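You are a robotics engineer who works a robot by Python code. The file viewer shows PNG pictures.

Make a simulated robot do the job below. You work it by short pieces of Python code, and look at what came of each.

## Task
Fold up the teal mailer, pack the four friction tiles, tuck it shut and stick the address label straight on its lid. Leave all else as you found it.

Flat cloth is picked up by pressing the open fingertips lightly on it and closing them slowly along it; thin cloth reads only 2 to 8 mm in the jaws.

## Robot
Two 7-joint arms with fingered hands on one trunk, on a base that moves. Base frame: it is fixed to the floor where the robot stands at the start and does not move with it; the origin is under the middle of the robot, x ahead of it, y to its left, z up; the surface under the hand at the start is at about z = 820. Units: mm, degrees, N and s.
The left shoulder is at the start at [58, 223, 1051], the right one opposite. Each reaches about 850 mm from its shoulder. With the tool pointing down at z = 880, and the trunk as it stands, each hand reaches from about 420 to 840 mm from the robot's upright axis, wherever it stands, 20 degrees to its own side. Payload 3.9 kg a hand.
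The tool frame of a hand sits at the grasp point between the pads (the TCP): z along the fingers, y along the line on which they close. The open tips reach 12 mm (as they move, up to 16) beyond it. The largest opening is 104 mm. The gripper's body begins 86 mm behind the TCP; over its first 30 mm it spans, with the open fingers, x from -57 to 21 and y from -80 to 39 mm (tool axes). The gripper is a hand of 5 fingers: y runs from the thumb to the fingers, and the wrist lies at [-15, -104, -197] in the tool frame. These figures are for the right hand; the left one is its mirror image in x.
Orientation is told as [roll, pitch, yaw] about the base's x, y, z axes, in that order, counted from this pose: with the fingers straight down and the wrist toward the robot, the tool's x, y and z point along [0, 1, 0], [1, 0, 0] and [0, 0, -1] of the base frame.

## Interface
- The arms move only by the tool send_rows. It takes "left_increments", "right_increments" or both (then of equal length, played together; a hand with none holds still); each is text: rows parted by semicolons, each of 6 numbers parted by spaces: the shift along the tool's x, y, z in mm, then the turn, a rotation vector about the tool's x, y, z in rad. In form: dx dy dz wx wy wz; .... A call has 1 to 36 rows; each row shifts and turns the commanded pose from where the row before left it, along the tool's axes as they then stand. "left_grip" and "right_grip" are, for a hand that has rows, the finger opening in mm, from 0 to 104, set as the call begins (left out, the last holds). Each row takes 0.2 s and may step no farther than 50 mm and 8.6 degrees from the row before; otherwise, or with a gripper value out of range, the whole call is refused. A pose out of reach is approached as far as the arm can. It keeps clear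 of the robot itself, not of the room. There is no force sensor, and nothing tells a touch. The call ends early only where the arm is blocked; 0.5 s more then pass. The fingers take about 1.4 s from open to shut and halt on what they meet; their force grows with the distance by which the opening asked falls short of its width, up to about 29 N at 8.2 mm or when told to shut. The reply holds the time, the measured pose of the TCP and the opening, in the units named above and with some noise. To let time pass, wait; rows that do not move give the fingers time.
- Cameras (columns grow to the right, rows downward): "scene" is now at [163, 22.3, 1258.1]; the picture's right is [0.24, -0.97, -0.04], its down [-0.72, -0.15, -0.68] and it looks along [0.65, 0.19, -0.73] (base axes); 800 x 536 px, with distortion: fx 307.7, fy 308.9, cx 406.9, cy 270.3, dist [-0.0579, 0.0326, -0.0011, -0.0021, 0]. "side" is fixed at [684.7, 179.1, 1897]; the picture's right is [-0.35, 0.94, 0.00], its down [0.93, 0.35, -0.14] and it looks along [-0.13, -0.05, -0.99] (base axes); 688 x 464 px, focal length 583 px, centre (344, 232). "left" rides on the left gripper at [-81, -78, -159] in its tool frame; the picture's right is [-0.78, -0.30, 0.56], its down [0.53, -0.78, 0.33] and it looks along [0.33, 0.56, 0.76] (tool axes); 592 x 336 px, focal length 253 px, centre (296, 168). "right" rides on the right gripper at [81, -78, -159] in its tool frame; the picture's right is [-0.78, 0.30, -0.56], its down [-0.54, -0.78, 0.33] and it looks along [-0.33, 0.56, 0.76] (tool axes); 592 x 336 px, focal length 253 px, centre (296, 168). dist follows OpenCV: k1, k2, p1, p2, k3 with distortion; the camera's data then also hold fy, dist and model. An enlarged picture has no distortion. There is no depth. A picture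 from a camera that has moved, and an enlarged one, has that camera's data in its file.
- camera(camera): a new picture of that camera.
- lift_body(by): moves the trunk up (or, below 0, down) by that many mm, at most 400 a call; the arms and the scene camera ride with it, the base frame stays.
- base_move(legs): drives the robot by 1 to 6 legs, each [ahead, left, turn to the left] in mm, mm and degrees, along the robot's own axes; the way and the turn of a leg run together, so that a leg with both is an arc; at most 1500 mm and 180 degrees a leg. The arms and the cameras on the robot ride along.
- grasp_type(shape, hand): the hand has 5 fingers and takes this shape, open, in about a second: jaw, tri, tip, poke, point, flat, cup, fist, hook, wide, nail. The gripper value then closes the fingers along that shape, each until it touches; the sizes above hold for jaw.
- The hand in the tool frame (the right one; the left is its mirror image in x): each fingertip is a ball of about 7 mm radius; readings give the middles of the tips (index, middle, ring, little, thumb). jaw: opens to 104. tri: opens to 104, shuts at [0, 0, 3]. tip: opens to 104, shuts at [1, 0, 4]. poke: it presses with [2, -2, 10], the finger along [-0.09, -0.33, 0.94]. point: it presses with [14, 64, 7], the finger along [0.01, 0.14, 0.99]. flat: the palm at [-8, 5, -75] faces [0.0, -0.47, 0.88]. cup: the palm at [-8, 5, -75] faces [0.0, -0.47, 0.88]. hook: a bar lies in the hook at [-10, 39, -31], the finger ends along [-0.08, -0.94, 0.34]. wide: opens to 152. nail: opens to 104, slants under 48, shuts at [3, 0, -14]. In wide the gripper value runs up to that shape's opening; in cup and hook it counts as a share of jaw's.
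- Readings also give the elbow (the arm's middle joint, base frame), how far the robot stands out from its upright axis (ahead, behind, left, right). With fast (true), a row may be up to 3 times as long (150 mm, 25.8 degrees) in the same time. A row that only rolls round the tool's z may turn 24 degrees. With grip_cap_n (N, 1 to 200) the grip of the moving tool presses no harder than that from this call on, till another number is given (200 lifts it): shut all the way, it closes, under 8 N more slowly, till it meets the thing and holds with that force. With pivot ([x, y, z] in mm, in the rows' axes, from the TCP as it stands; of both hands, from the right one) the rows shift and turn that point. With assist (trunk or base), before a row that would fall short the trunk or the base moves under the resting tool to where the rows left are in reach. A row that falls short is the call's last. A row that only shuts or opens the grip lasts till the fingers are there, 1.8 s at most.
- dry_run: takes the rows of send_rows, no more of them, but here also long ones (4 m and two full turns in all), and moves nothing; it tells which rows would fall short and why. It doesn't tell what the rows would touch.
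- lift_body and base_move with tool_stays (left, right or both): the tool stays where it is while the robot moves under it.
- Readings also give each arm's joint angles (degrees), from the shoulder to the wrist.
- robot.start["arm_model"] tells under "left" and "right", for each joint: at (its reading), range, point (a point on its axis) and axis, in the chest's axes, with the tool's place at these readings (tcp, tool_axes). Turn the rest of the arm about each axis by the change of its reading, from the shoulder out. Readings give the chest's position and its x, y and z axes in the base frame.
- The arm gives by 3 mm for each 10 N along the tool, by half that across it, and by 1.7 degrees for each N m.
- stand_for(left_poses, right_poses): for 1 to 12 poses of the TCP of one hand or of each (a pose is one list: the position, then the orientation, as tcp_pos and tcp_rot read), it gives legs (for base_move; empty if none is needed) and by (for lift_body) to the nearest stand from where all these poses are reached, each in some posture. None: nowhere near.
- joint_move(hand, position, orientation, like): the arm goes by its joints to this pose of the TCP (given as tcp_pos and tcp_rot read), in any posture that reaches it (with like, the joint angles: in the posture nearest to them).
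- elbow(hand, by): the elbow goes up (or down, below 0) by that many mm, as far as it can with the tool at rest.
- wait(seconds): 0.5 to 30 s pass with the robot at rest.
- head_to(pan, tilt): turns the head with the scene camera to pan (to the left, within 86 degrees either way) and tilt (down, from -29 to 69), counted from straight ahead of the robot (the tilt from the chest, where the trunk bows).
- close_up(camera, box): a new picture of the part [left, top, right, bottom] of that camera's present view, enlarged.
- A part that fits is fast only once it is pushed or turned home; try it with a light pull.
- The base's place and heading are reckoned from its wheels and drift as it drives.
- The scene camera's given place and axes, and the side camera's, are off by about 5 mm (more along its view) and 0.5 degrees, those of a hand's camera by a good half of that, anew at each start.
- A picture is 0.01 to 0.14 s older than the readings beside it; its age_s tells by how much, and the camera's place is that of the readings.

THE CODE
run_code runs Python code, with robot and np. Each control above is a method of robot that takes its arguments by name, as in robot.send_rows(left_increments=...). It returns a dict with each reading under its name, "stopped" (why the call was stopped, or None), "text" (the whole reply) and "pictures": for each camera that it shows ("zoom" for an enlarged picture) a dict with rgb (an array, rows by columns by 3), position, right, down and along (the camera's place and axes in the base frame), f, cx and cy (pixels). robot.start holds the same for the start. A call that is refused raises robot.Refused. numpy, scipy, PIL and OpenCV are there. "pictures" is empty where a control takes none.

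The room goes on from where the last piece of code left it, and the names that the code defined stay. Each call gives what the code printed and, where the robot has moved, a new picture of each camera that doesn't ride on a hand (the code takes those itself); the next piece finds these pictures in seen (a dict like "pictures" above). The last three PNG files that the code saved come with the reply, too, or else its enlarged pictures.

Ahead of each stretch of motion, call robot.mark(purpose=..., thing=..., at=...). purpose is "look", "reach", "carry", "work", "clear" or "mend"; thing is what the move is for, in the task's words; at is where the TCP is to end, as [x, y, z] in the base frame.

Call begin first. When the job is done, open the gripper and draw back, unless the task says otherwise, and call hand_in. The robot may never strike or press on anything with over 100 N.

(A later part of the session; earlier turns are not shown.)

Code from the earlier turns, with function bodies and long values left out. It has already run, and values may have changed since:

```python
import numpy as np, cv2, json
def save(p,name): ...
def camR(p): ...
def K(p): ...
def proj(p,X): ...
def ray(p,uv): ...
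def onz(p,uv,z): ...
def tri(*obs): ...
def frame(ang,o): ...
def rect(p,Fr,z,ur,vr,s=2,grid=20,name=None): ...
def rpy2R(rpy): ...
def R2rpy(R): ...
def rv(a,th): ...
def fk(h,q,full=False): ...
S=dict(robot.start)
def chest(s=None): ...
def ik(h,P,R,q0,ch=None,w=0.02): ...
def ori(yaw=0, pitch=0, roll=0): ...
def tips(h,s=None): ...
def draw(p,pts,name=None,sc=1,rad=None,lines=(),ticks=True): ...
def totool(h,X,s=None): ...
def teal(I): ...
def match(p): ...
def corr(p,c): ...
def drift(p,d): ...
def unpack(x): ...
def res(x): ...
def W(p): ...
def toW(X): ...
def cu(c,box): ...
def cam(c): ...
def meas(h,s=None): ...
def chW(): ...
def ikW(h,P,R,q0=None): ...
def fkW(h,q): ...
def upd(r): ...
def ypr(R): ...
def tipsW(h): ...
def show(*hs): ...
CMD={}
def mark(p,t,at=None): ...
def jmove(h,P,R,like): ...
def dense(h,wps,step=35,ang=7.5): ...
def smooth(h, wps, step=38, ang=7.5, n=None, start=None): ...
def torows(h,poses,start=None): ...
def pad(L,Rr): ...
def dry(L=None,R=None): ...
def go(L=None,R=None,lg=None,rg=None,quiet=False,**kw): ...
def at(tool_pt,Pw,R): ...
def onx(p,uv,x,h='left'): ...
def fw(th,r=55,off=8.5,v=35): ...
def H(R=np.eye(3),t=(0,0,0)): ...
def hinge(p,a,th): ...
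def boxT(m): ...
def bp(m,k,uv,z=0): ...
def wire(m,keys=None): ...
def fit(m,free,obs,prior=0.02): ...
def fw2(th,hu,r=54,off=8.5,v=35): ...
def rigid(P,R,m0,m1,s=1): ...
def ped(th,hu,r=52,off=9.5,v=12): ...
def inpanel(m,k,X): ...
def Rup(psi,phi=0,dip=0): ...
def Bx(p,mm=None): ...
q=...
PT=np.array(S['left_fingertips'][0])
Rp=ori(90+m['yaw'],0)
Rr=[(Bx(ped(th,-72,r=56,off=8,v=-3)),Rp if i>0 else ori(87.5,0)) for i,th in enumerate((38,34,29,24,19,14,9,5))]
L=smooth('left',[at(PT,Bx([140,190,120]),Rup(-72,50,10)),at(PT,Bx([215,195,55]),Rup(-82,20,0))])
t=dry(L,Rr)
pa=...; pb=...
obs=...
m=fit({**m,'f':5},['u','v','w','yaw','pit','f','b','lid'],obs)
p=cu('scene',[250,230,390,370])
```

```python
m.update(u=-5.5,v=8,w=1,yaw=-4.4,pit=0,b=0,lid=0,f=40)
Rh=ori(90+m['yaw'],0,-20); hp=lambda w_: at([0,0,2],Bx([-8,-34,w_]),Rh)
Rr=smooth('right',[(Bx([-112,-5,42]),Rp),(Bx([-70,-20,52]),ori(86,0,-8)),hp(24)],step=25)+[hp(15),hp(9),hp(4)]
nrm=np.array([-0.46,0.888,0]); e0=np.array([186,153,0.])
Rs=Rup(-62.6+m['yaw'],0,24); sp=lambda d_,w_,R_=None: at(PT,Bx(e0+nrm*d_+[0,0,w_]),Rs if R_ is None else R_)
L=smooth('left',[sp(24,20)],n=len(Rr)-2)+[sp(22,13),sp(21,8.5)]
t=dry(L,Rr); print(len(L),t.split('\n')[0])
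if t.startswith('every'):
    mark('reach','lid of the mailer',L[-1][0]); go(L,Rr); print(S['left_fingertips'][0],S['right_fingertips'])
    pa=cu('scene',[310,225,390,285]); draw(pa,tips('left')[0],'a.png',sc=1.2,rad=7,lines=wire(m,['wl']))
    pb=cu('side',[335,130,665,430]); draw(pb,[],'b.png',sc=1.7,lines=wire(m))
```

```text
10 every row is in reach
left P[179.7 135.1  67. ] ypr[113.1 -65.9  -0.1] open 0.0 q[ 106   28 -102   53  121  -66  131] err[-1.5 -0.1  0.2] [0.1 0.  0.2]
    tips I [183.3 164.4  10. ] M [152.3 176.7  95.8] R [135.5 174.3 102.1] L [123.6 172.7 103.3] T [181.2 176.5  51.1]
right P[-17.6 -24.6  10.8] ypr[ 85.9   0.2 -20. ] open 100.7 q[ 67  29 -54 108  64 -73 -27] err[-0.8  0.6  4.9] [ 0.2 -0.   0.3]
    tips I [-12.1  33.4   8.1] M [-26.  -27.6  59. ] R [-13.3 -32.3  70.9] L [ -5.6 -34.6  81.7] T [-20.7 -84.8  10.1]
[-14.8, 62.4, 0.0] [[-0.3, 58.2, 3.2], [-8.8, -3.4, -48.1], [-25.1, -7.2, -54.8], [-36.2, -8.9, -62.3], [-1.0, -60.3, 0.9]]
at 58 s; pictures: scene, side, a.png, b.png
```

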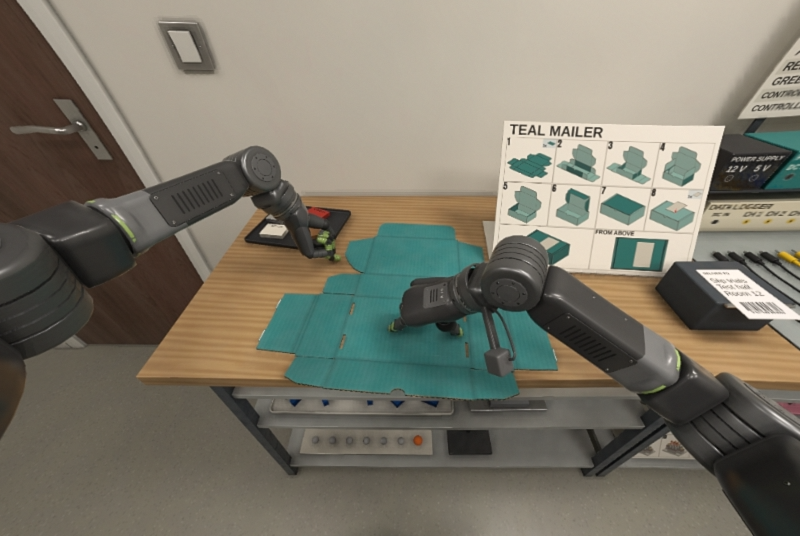

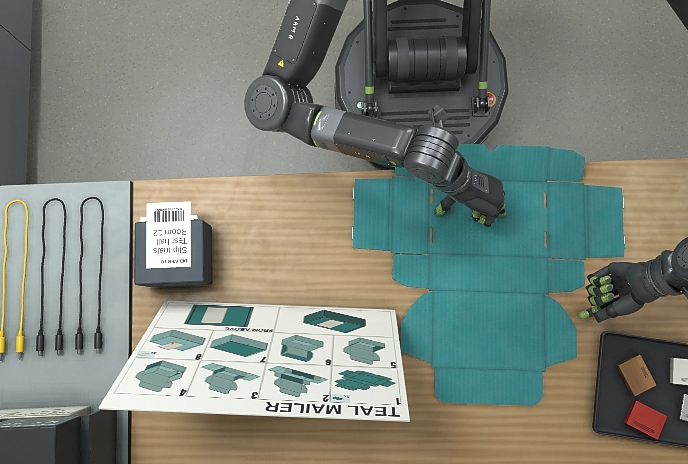

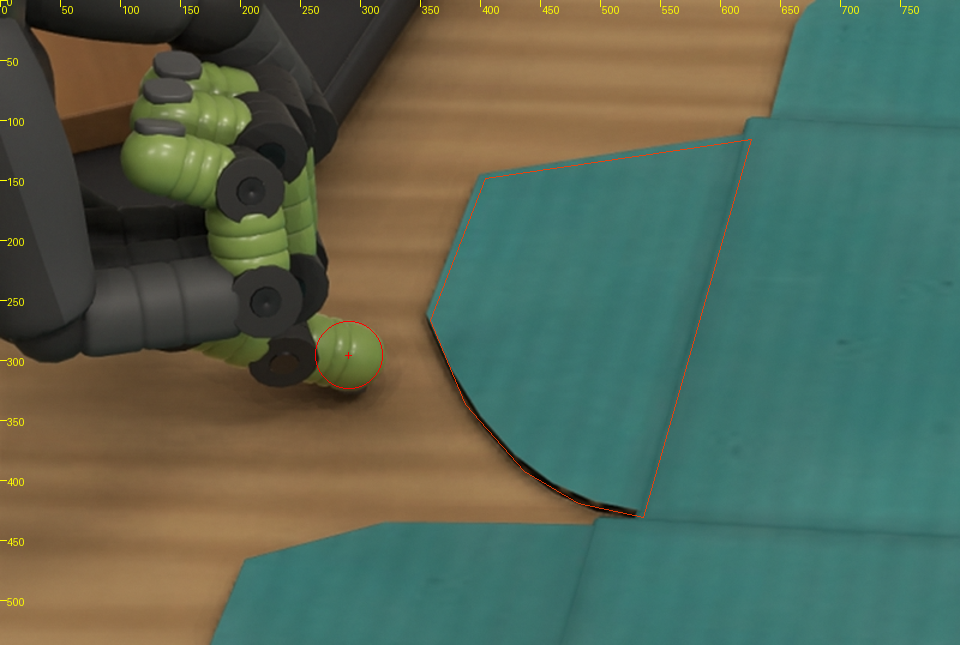

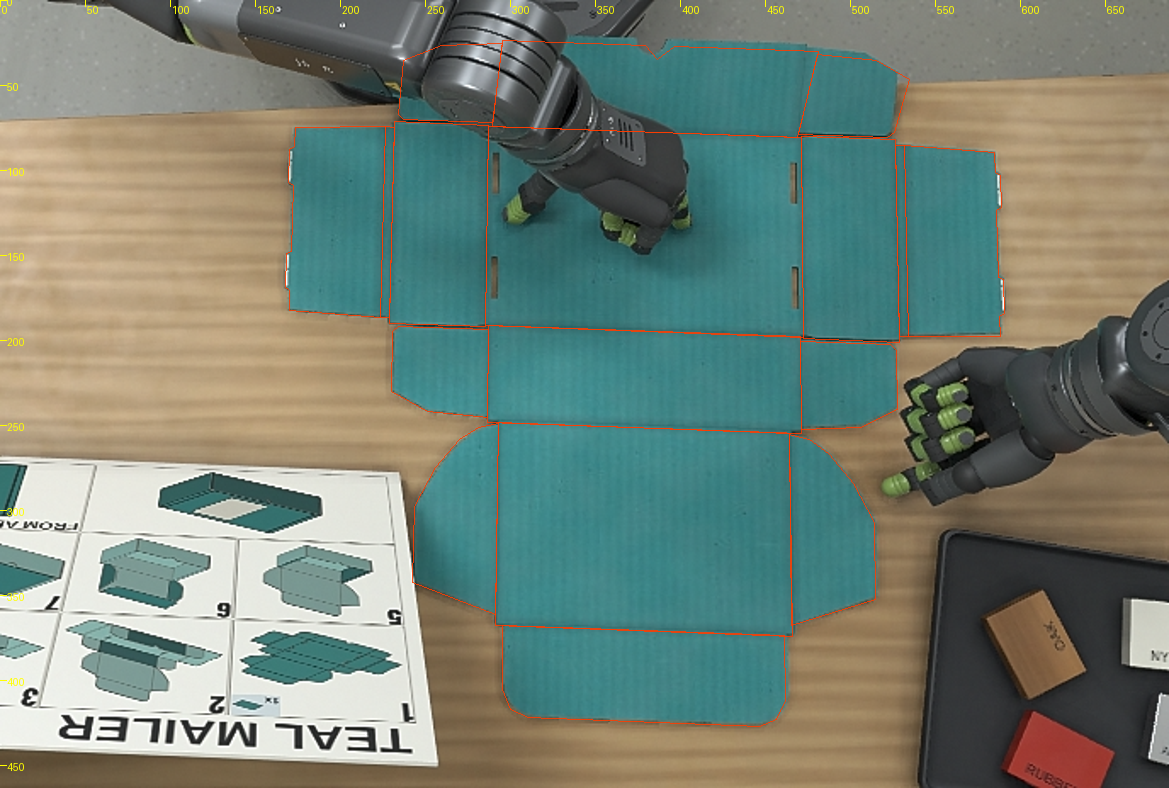

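```python
L=[sp(d_,8.5) for d_ in (16,11,7,4,1.5,-1,-3.5)]
mark('work','fold the back wall up',L[-1][0]); go(L); print(S['left_fingertips'][0]); show('right')
pa=cu('scene',[310,225,390,285]); draw(pa,tips('left')[0],'a.png',sc=1.2,rad=7,lines=wire(m,['wl']))
pb=cu('side',[550,285,620,345]); draw(pb,[],'b.png',sc=1.2,lines=wire(m))
```

```text
left P[189.6 113.3  67.7] ypr[113.  -65.7  -0.2] open 0.0 q[ 105   24 -101   49  121  -67  132] err[-1.1  0.6  0.9] [0.3 0.  0.2]
    tips I [192.3 143.8   9. ] M [162.2 154.7  96.7] R [145.4 152.3 103. ] L [133.5 150.7 104.1] T [191.1 154.7  52. ]
[-14.4, 64.6, -0.5]
right P[-16.  -24.6  10.4] ypr[ 85.7   0.3 -20.4] open 97.8 q[ 67  29 -54 108  64 -73 -27] err[0.8 0.6 4.5] [ 0.3 -0.4  0.1]
    tips I [-10.3  32.2   8. ] M [-24.8 -27.6  58.5] R [-12.1 -32.5  70.5] L [ -4.5 -34.8  81.4] T [-19.3 -84.8   9.6]
at 61 s; pictures: scene, side, a.png, b.png
```

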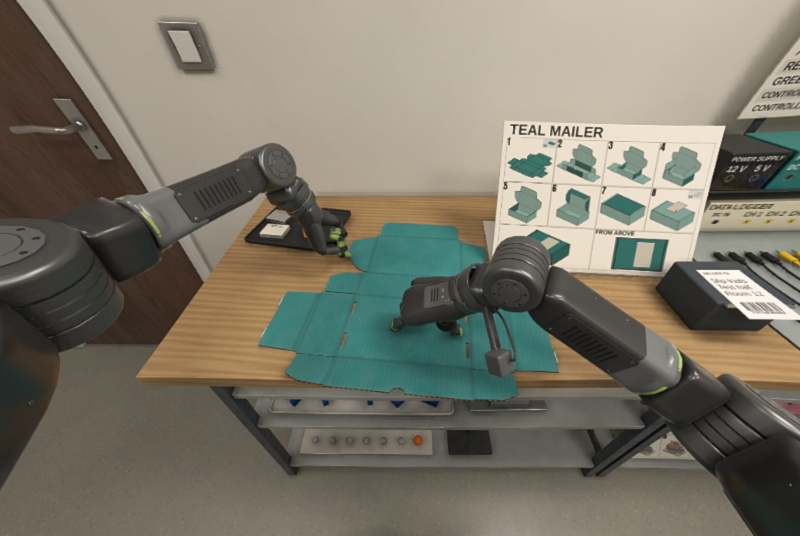

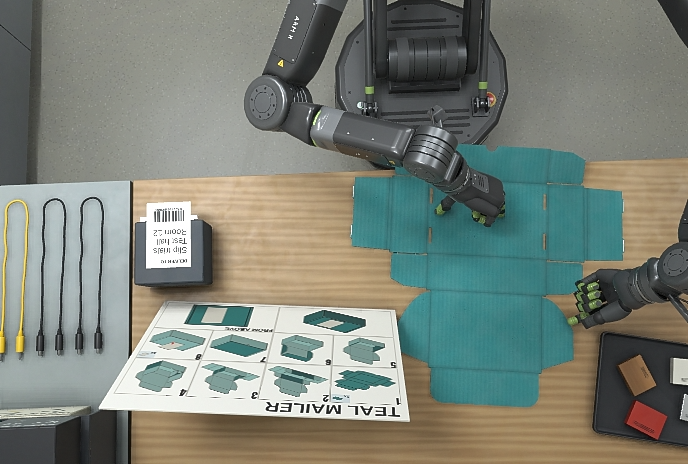

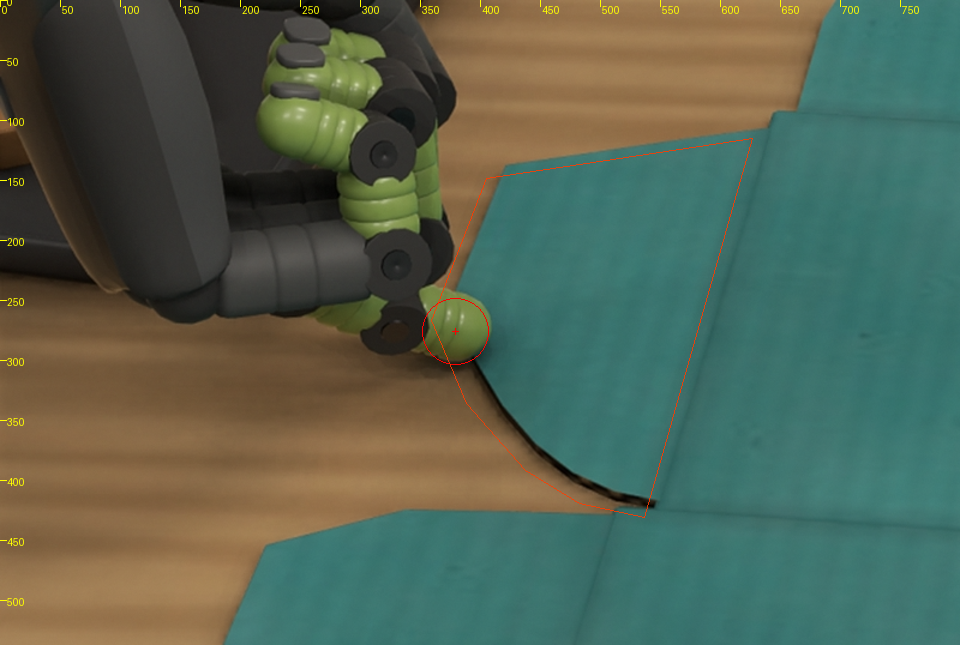

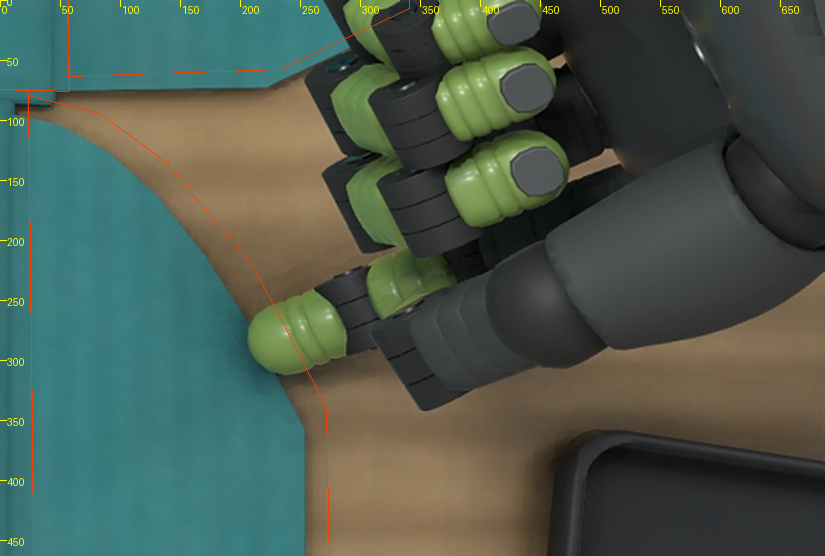

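```python
L=[sp(-3.5-0.1*z,8.5+z,Rup(-67,0,24-z*0.4)) for z in (1.5,4,8,13,19,25)]
mark('work','fold the back wall up',L[-1][0]); go(L); print(S['left_fingertips'][0])
pa=cu('scene',[310,205,420,285]); draw(pa,tips('left')[0],'a.png',sc=1.2,rad=7)
pb=cu('side',[550,285,620,345]); draw(pb,[],'b.png',sc=1.2)
```

```text
left P[185.2 119.7  96. ] ypr[113.5 -75.8   0.4] open 0.0 q[104  30 -98  55 126 -61 128] err[-2.4 -0.4  0.4] [0.1 0.2 0.1]
    tips I [192.6 138.8  35.6] M [156.2 165.2 116. ] R [139.  163.8 121.5] L [127.  162.3 122.1] T [188.  158.1  73.9]
[-14.5, 62.1, 0.6]
at 63 s; pictures: scene, side, a.png, b.png
```

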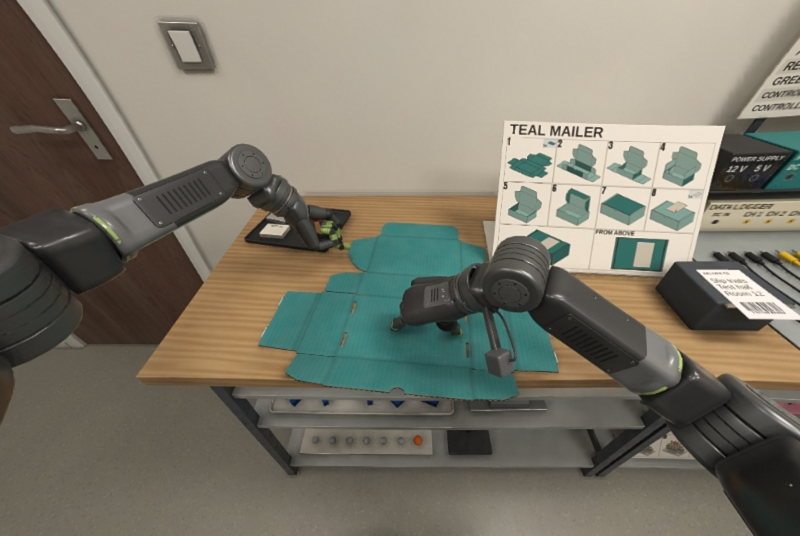

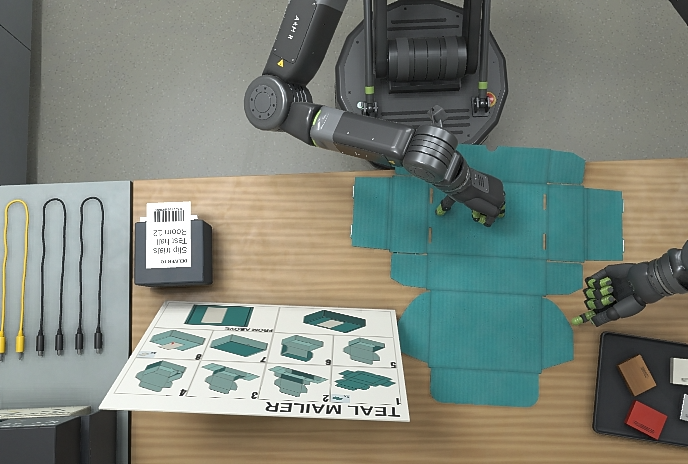

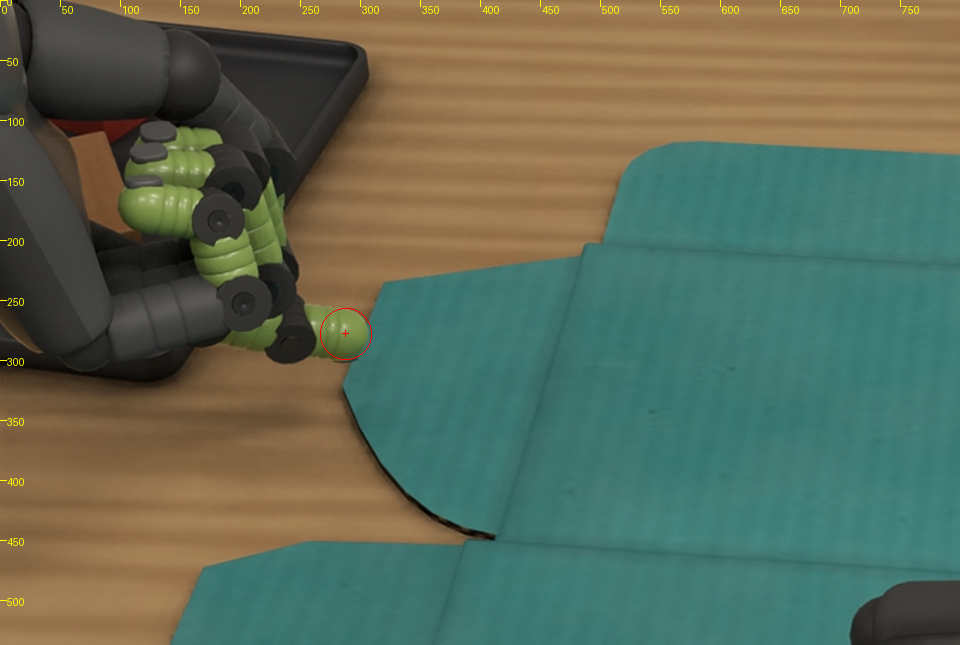

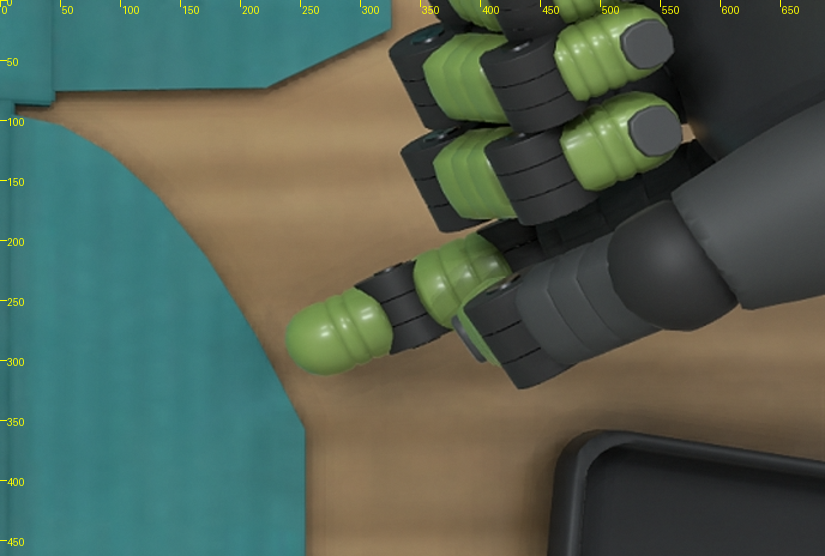

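```python
pb=cu('side',[335,130,665,430]); pa=cu('scene',[220,170,560,410]); draw(pa,[],'b.png',sc=1.4,lines=wire({**m,'f':20})); draw(pb,[],'a.png',sc=1.7)
```

```text
at 65 s; pictures: b.png, a.png
```

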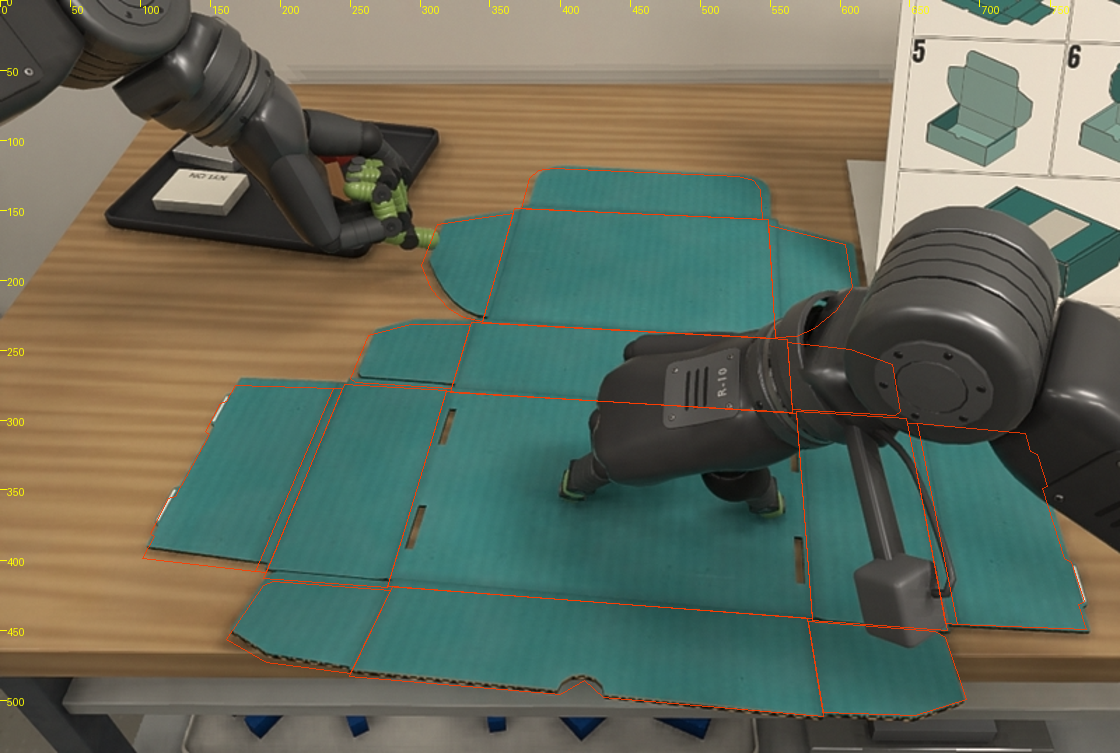

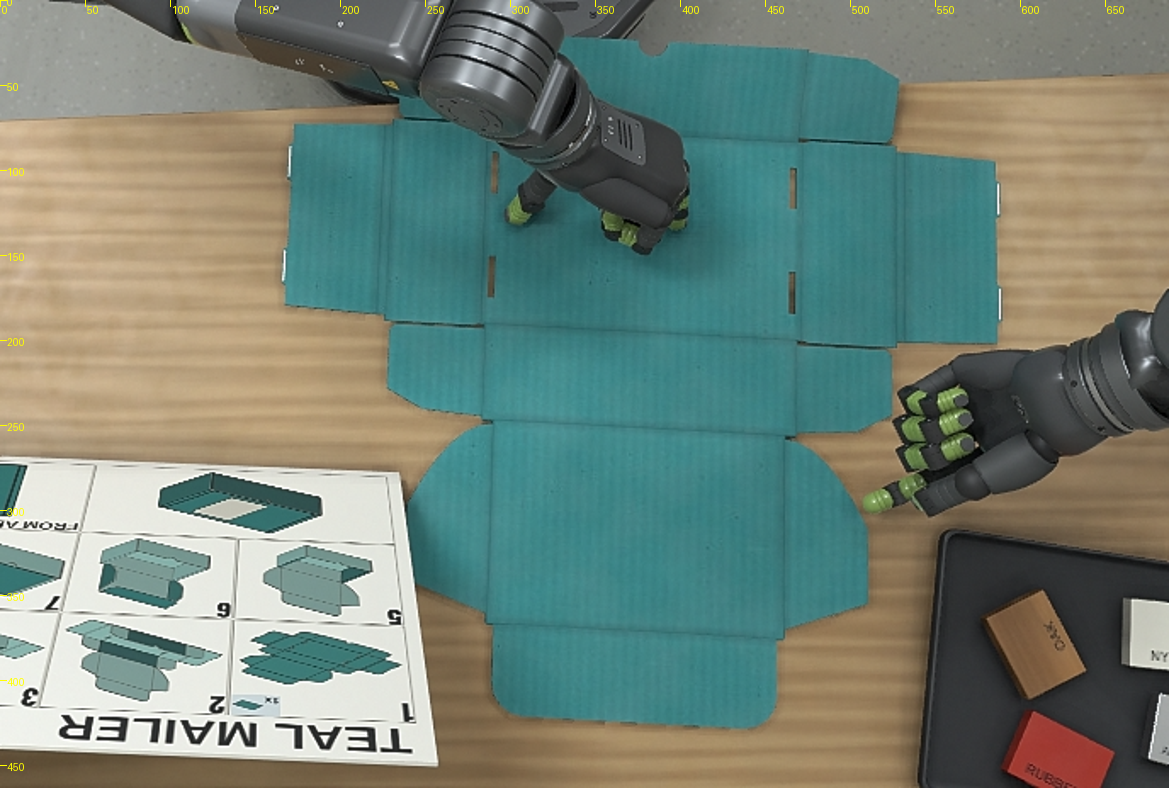

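```python
obs=[(pb,'efl',(-121,178,1),(529,45)),(pb,'base',(72,112,1),(469,200)),(pb,'base',(72,-112,1),(285,190)),(pb,'l3',(66.5,251.5,1),(587,202)),(pb,'l3',(-66.5,251.5,1),(586,95)),(pb,'r3',(66.5,-251.5,1),(168,179)),(pb,'r3',(-66.5,-251.5,1),(174,73)),(pb,'lid',(279,102,1),(461,376)),(pb,'lid',(279,-102,1),(285,366)),
(pa,'l3',(-66.5,251.5,1),(106,390)),(pa,'l3',(66.5,251.5,1),(172,270)),(pa,'efl',(-121,178,0),(166,452)),(pa,'efr',(-121,-178,0),(690,500)),(pa,'r3',(-66.5,-251.5,1),(778,450))]
m=fit({**m,'f':20},['u','v','yaw','f'],obs)
Rg=ori(m['yaw'],35); g=Bx([-112,-30,22])
Rr=smooth('right',[(CMD['right'][0]+[-5,0,30],None),([-75,-25,85],ori(30,15,-5))])
R2=smooth('right',[(g+Rg@[0,0,-45],Rg),(g,Rg)],start=Rr[-1],step=25)
R3=[(g+[0,0,z],ori(0,35)) for z in (30,60,90,120)]+[(g+[25,0,150],ori(0,35))]
print(dry(R=Rr+R2+R3).split('\n')[0])
```

```text
{'u': -4.4, 'v': 6.3, 'yaw': -5.4, 'f': 19.4} res [2.1 1.7 1.8 0.7 1.8 1.2 1.2 0.7 2.1 2.  1.1 1.4 1.7 2. ]
every row is in reach
at 68 s; pictures: scene, side
```

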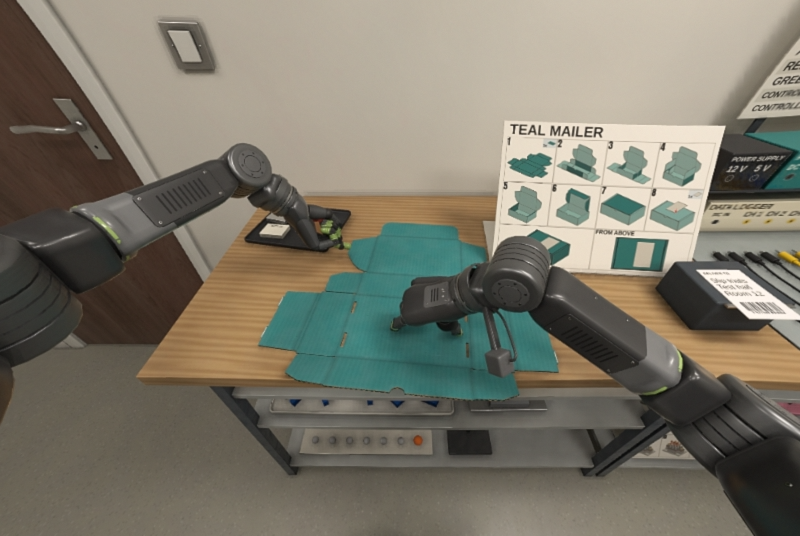

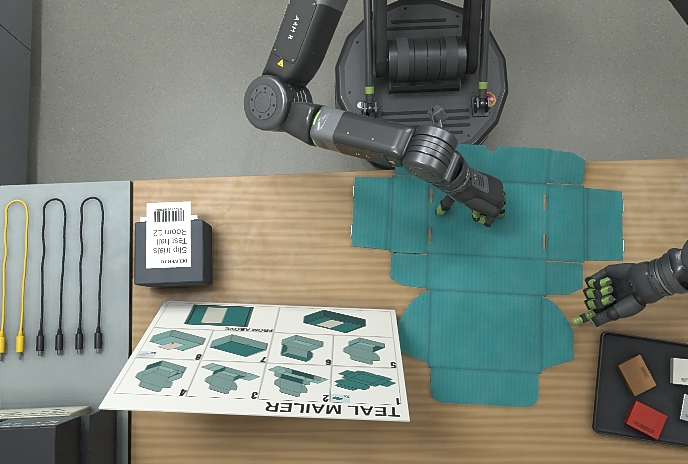

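```python
L=smooth('left',[at(PT,[165,212,32],Rup(-68,8,8))],n=6)
mark('reach','front wall of the mailer',g); go(L,Rr,quiet=True)
upd(robot.grasp_type(shape='jaw',hand='right'))
g=Bx([-109,-25,20])
R2=smooth('right',[(g+Rg@[0,0,-42],Rg),(g,Rg)],step=25); go(R=R2,rg=60)
p=cam('right'); draw(p,tips('right'),'a.png',sc=1.5,rad=7,lines=wire(m,['f']))
print(S['right_fingertips'],[inpanel(m,'f',t_) for t_ in tipsW('right')])
```

```text
right P[-116.1   -7.7   20.1] ypr[-5.2 34.9 -0.2] open 59.2 q[ 117   -6 -125  133   39 -114  149] err[-0.8  0.6  0.1] [-0.2  0.1  0.1]
    tips I [-82.3  -4.8  38.6] M [-85.2 -21.   38.1] R [-87.  -37.5  42. ] L [-94.7 -51.9  52.5] T [-145.3   -4.5   -4.5]
[[6.0, 37.9, 3.9], [-10.4, 36.5, 3.6], [-27.0, 38.5, 0.2], [-42.1, 39.3, -12.0], [0.6, -38.2, 3.3]] [array([-88.8, -18.4,  33.9]), array([-89.8, -34.8,  33. ]), array([-91.4, -51.4,  36.7]), array([-100.8,  -66.4,   44.5]), array([-133.7,  -24. ,  -27.5])]
at 74 s; pictures: scene, side, a.png
```

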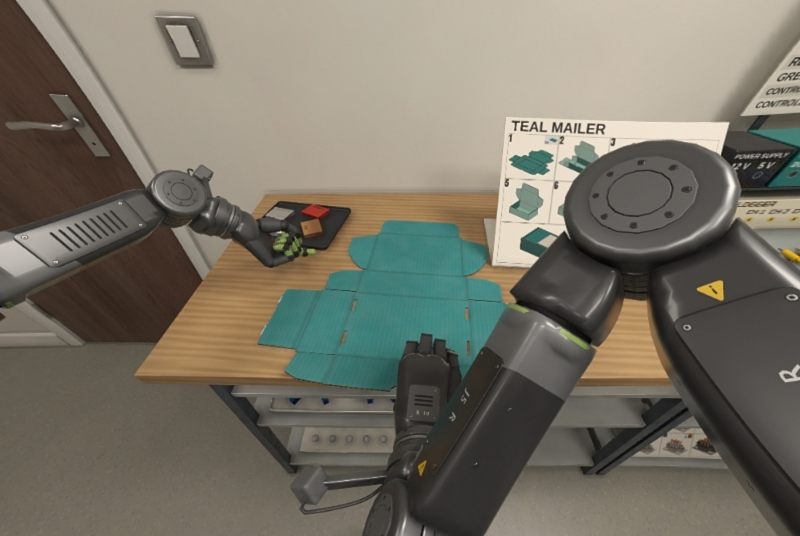

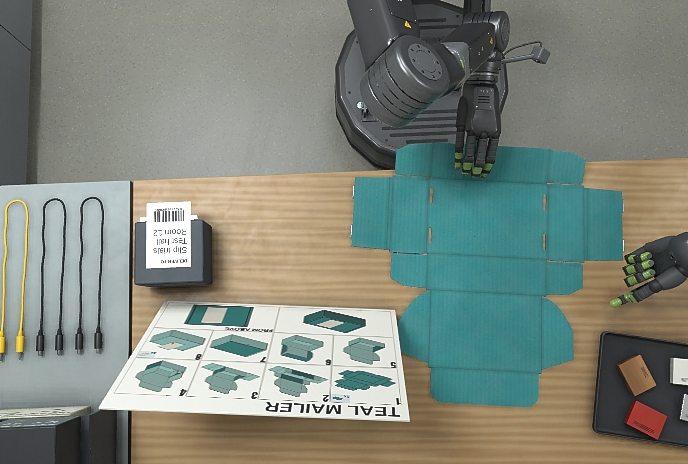

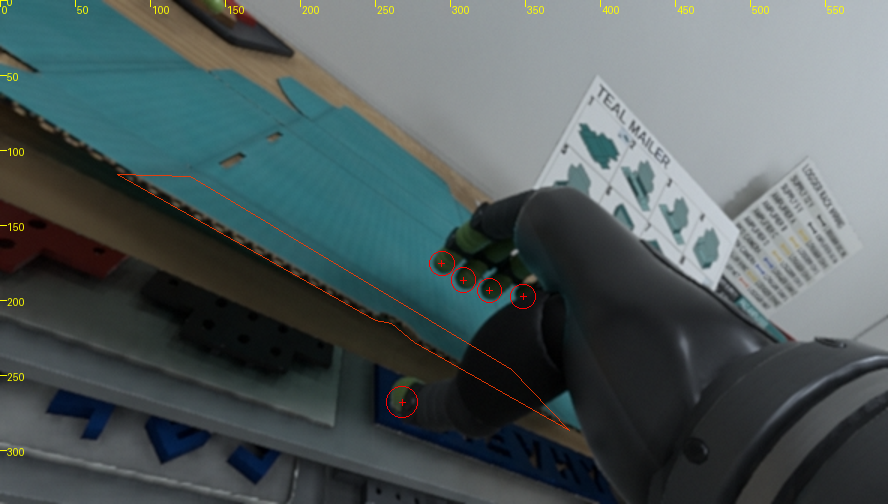

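```python
g2=Bx([-104,-25,36])
Rr=[(g+(g2-g)*s,Rg) for s in (0,0.15,0.4,0.7,1,1,1)]
mark('work','front wall of the mailer',g2); go(R=Rr,rg=0,grip_cap_n=22); print(S['right_fingertips'])
p=cam('right'); draw(p,tips('right'),'a.png',sc=1.5,rad=7)
```

```text
right P[-110.    -8.9   35.2] ypr[-5.  34.8 -0.2] open 3.8 q[ 116   -2 -122  134   37 -115  144] err[ 0.3 -0.1 -0.8] [-0.1  0.2  0.3]
    tips I [-103.3   -1.2   36.2] M [-105.2  -19.9   35.8] R [-109.7  -36.7   37.9] L [-116.2  -51.    46.7] T [-116.2   -7.7   30.3]
[[8.2, 5.5, 2.6], [-10.6, 5.1, 2.8], [-27.7, 3.8, -0.5], [-42.6, 4.5, -10.7], [0.6, -7.9, 0.5]]
at 77 s; pictures: scene, side, a.png
```

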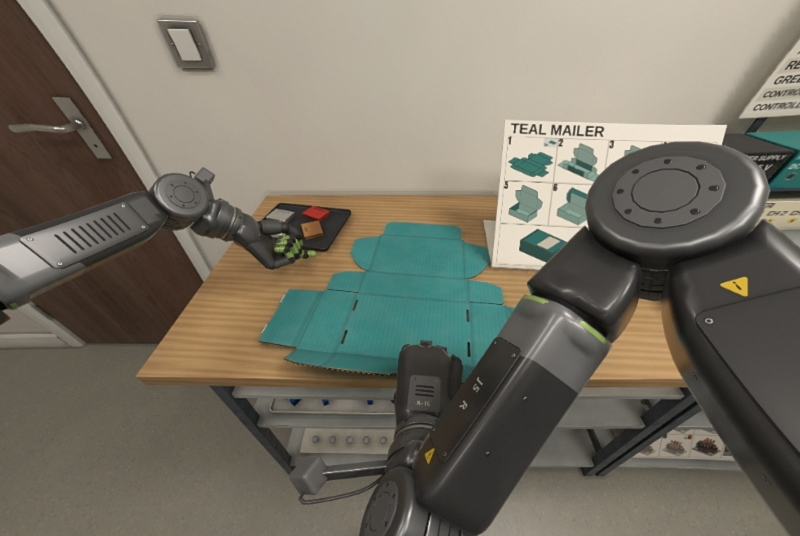

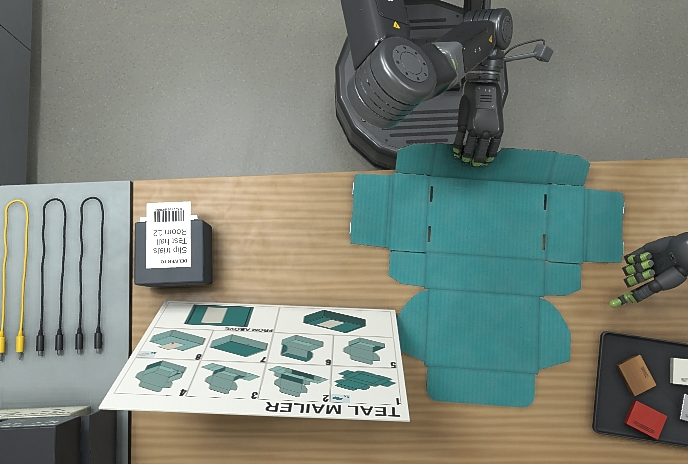

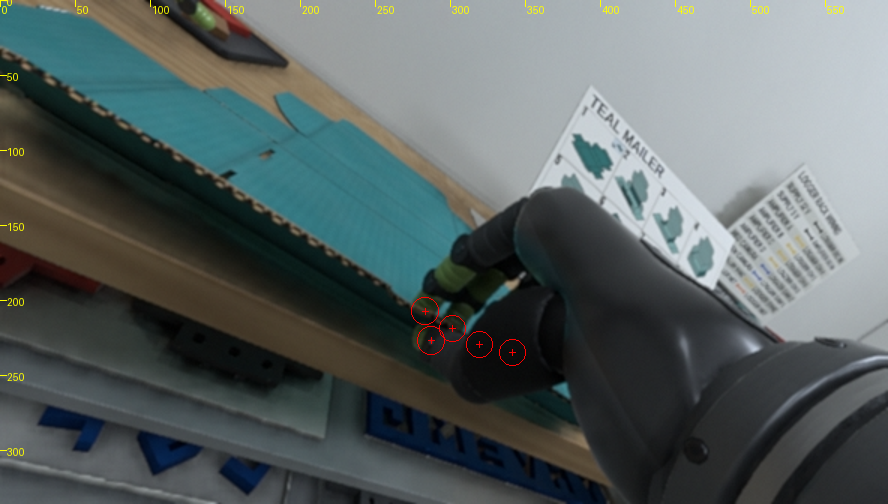

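```python
P=CMD['right'][0]
Rr=[(P+[0,0,z],ori(y,35)) for y,z in ((-4,1),(-2,3),(0,6),(2,10),(3,15),(3,22))]
mark('mend','teal mailer',Rr[-1][0]); go(R=Rr); print(S['right_fingertips'])
pb=cu('side',[335,130,665,430]); draw(pb,[],'a.png',sc=1.7,lines=wire({**m,'yaw':-1,'u':-6,'v':13},['lid','wl','wr','t']))
```

```text
right P[-109.6   -9.5   57.5] ypr[ 3.  35.   0.1] open 2.9 q[ 122    3 -122  139   32 -108  140] err[ 0.7 -0.7 -0.5] [0.1 0.  0.1]
    tips I [-103.4   -6.    57.6] M [-103.3  -19.7   58.1] R [-108.5  -36.4   58.6] L [-109.8  -52.1   68.8] T [-115.8   -9.2   52.6]
[[3.1, 5.3, 3.6], [-10.6, 5.1, 2.8], [-27.0, 0.4, -1.1], [-42.6, 4.5, -10.7], [0.6, -7.9, 0.5]]
at 79 s; pictures: scene, side, a.png
```

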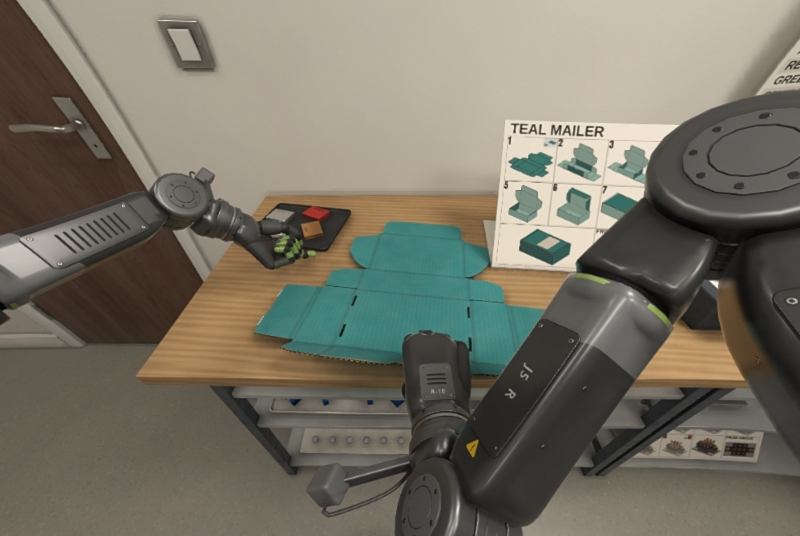

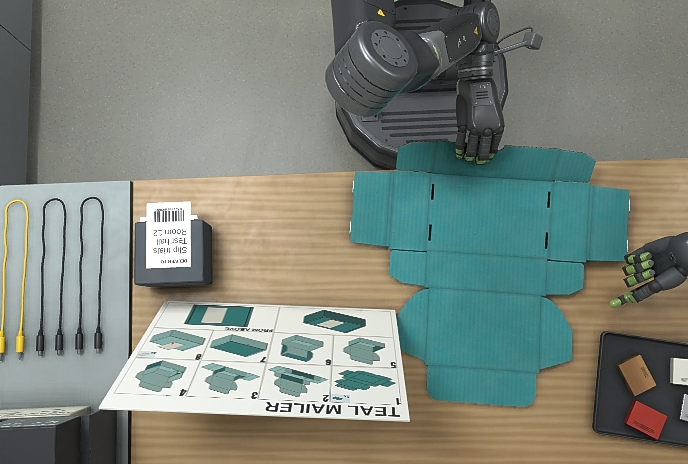

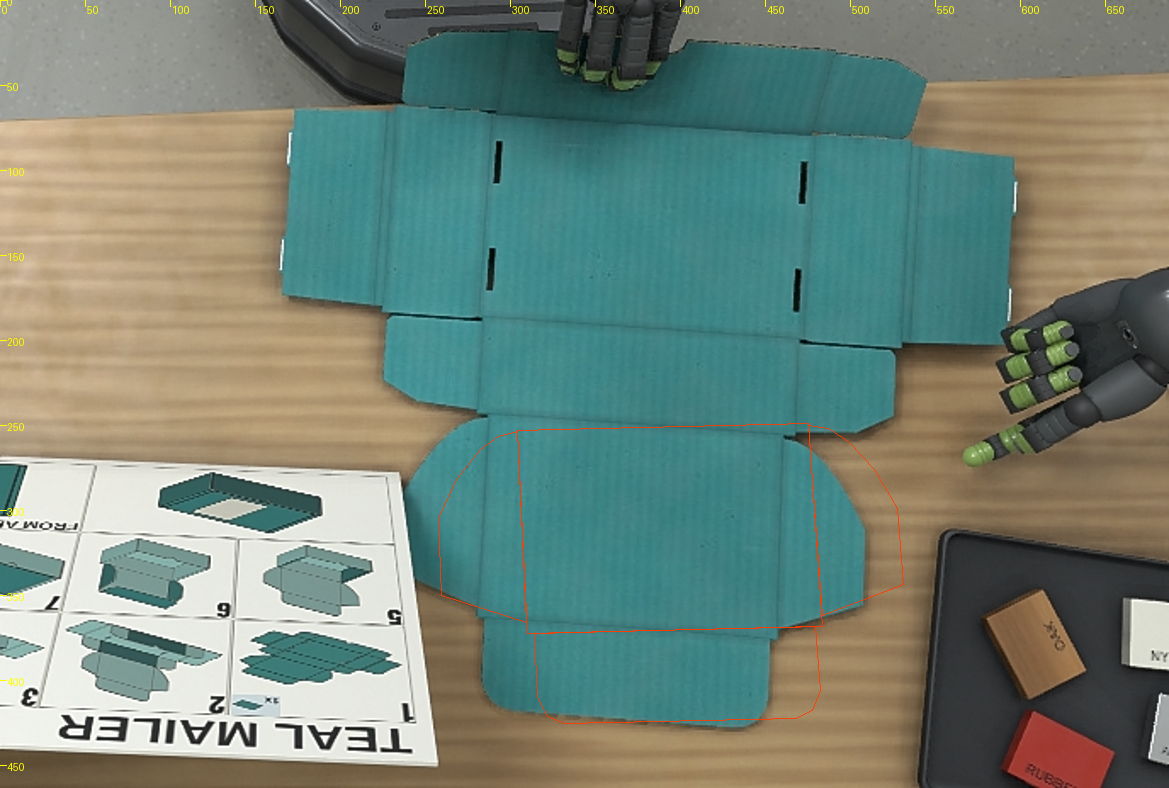

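```python
pa=cu('scene',[220,170,560,410]); draw(pa,[],'b.png',sc=1.4)
```

```text
at 79 s; pictures: b.png
```

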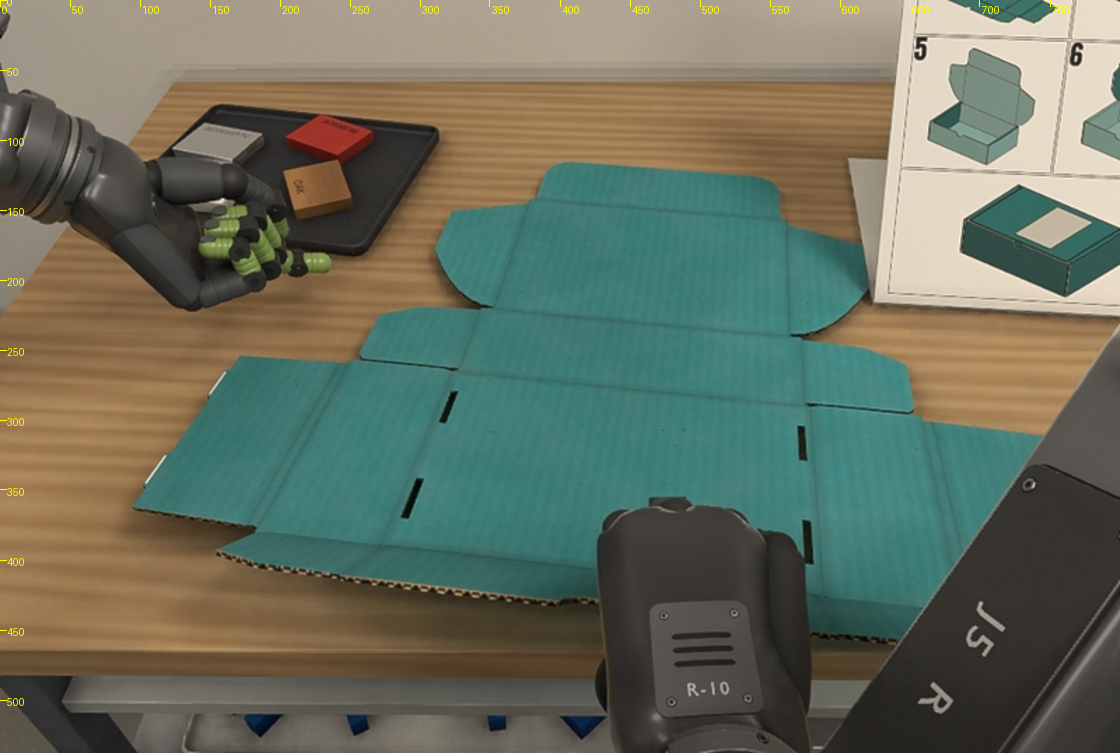

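```python
obs=[(pb,'efl',(-121,178,1),(545,48)),(pb,'base',(72,112,1),(472,200)),(pb,'base',(72,-112,1),(283,187)),(pb,'l3',(66.5,251.5,1),(594,203)),(pb,'l3',(-66.5,251.5,1),(597,92)),(pb,'r3',(66.5,-251.5,1),(166,174)),(pb,'r3',(-66.5,-251.5,1),(174,64)),(pb,'lid',(279,102,1),(457,376)),(pb,'lid',(279,-102,1),(280,363)),(pb,'wl',(252,160,1),(507,356)),
(pa,'l3',(-66.5,251.5,1),(96,362)),(pa,'l3',(66.5,251.5,1),(172,255)),(pa,'efl',(-121,178,0),(154,395)),(pa,'base',(72,112,1),(325,264)),(pa,'base',(72,-112,1),(576,289)),(pa,'wl',(252,160,1),(323,151)),(pa,'lid',(279,-102,1),(563,156))]
m=fit({**m,'f':30,'pit':8},['u','v','w','yaw','pit','rol','f','b','lid'],obs)
for k,uv in [('base',(-72,0)),('base',(72,0)),('lid',(140,0)),('wl',(200,160)),('wr',(252,-160)),('t',(340,0)),('l3',(67,235))]: print(k,bp(m,k,uv))
```

```text
{'u': -5.6, 'v': 4.8, 'w': 19.8, 'yaw': -6.4, 'pit': 5.2, 'rol': 1.2, 'f': 38.6, 'b': -5.9, 'lid': 13.8} res [1.7 0.2 0.5 3.3 0.4 0.2 0.3 0.3 1.4 0.8 1.1 2.2 0.  0.1 1.8 0.2 0.8]
base [-76.9  12.8  26.3]
base [65.7 -3.2 13.3]
lid [132.  -10.5   0.2]
wl [209.7 141.6   6.3]
wr [ 225.  -182.2    2.1]
t [330.5 -33.3   9.6]
l3 [ 87.3 230.8  18.6]
at 79 s; pictures: none, as the robot has not moved
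```

```python
Rq=Rup(-95,0,10)
L=smooth('left',[at(PT,[112,228,15],Rq)])+[at(PT,[u_,v_,14],Rq) for u_,v_ in ((101,228),(93,230),(85,235),(77,241),(70,246))]
P=CMD['right'][0]
t=dry(L); print(t.split('\n')[0])
R3=[(P+[du,0,z],ori(0,p_)) for du,z,p_ in ((2,10,34),(6,25,32),(11,42,30),(17,60,28),(22,72,27))]
print(dry(R=R3).split('\n')[0])
if t.startswith('every'):
    mark('mend','teal mailer',L[-1][0]); go(L)
    pb=cu('side',[335,130,665,430]); draw(pb,[],'a.png',sc=1.7,lines=wire({'yaw':-1,'u':-6,'v':13},['lid','wl','wr','t']))
```

```text
every row is in reach
every row is in reach
left P[ 52.4 235.4  76.5] ypr[ 86.  -79.9   0.9] open 0.0 q[100  50 -92  64 134 -83  94] err[-2.6  0.3 -0.6] [0.1 0.1 0.1]
    tips I [ 67.  244.8  14.9] M [ 48.3 290.5  92.6] R [ 32.5 297.6  97.8] L [ 21.2 302.   98.1] T [ 72.7 266.3  52. ]
at 82 s; pictures: scene, side, a.png
```

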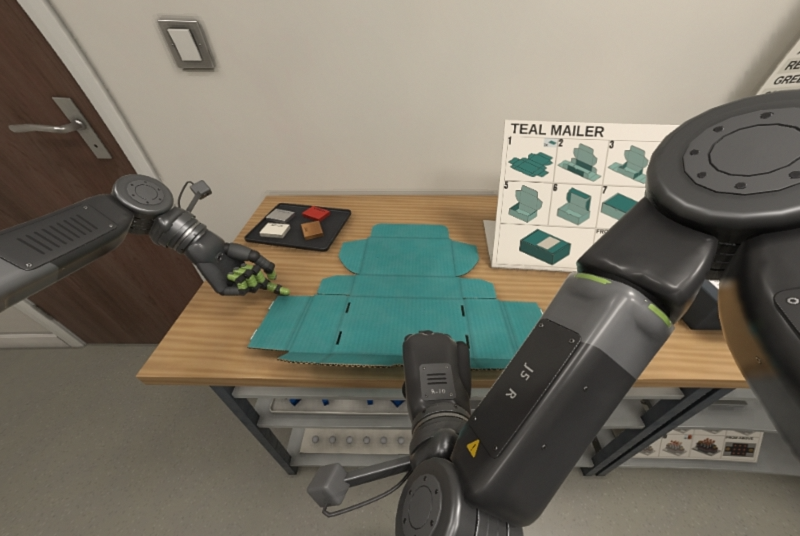

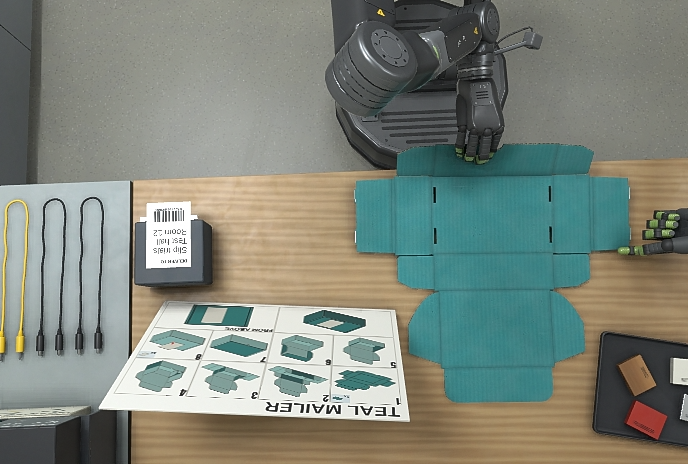

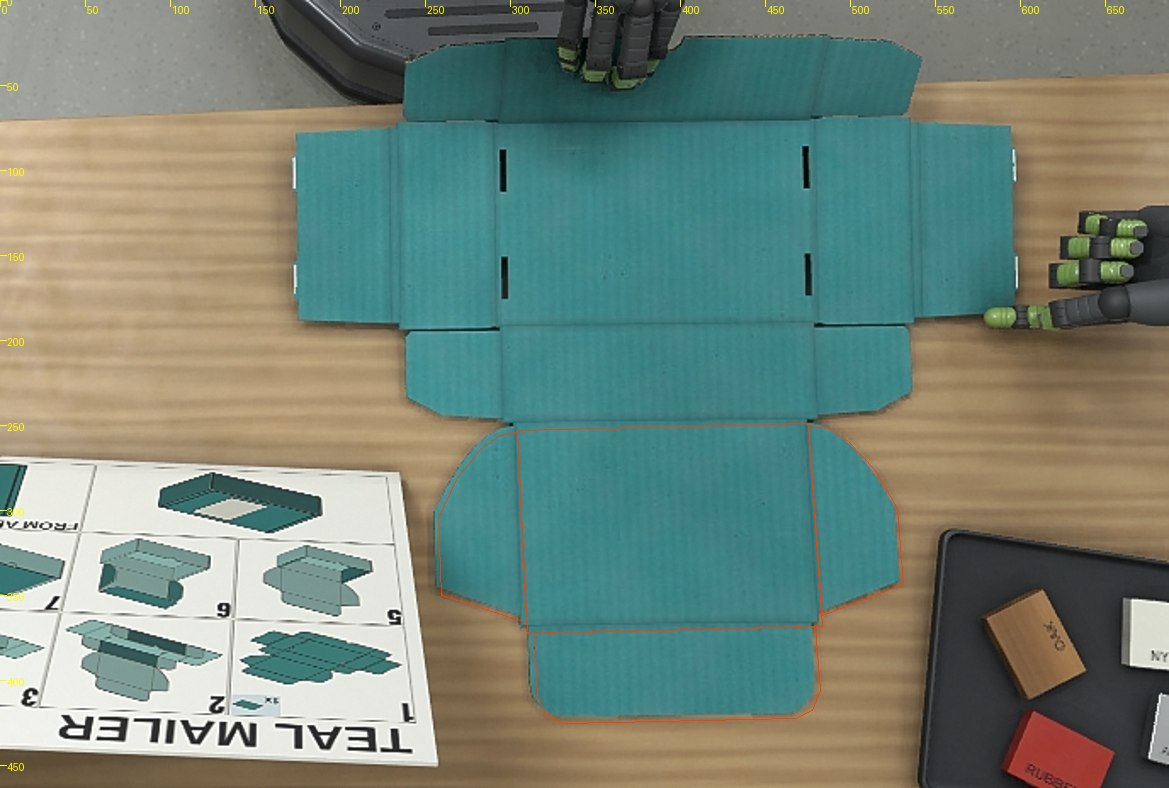

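```python
L=smooth('left',[at(PT,[105,246,20],Rup(-92,0,10)),at(PT,[178,200,22],Rup(-72,0,8))],step=25)
R3=[CMD['right']]*3+R3
mark('reach','lid of the mailer',L[-1][0]); go(L,R3)
pb=cu('side',[335,110,665,430]); draw(pb,[],'a.png',sc=1.7)
pa=cu('scene',[220,170,560,410]); draw(pa,[],'b.png',sc=1.4)
p=cam('left'); draw(p,tips('left')[0],'c.png',sc=1.5,rad=7)
```

```text
left P[166.7 186.5  86.2] ypr[108.8 -82.    0.8] open 0.0 q[100  38 -94  54 133 -66 113] err[-1.1  0.3  0.7] [-0.   0.1  0. ]
    tips I [177.2 198.7  24.2] M [141.3 236.1 100.3] R [123.9 236.8 105.2] L [111.8 236.4 105.4] T [173.7 222.   60.5]
right P[-88.   -8.6 130.3] ypr[ 0.3 26.9 -0.3] open 0.0 q[ 131   13 -108  134   50  -96  124] err[0.3 0.2 0.3] [-0.3  0.1  0.2]
    tips I [-83.3  -5.8 129.5] M [-82.4 -18.7 129.3] R [-86.1 -36.5 131.7] L [-90.8 -50.1 142.5] T [-94.1 -10.2 124.3]
at 84 s; pictures: scene, side, a.png, b.png, c.png
```

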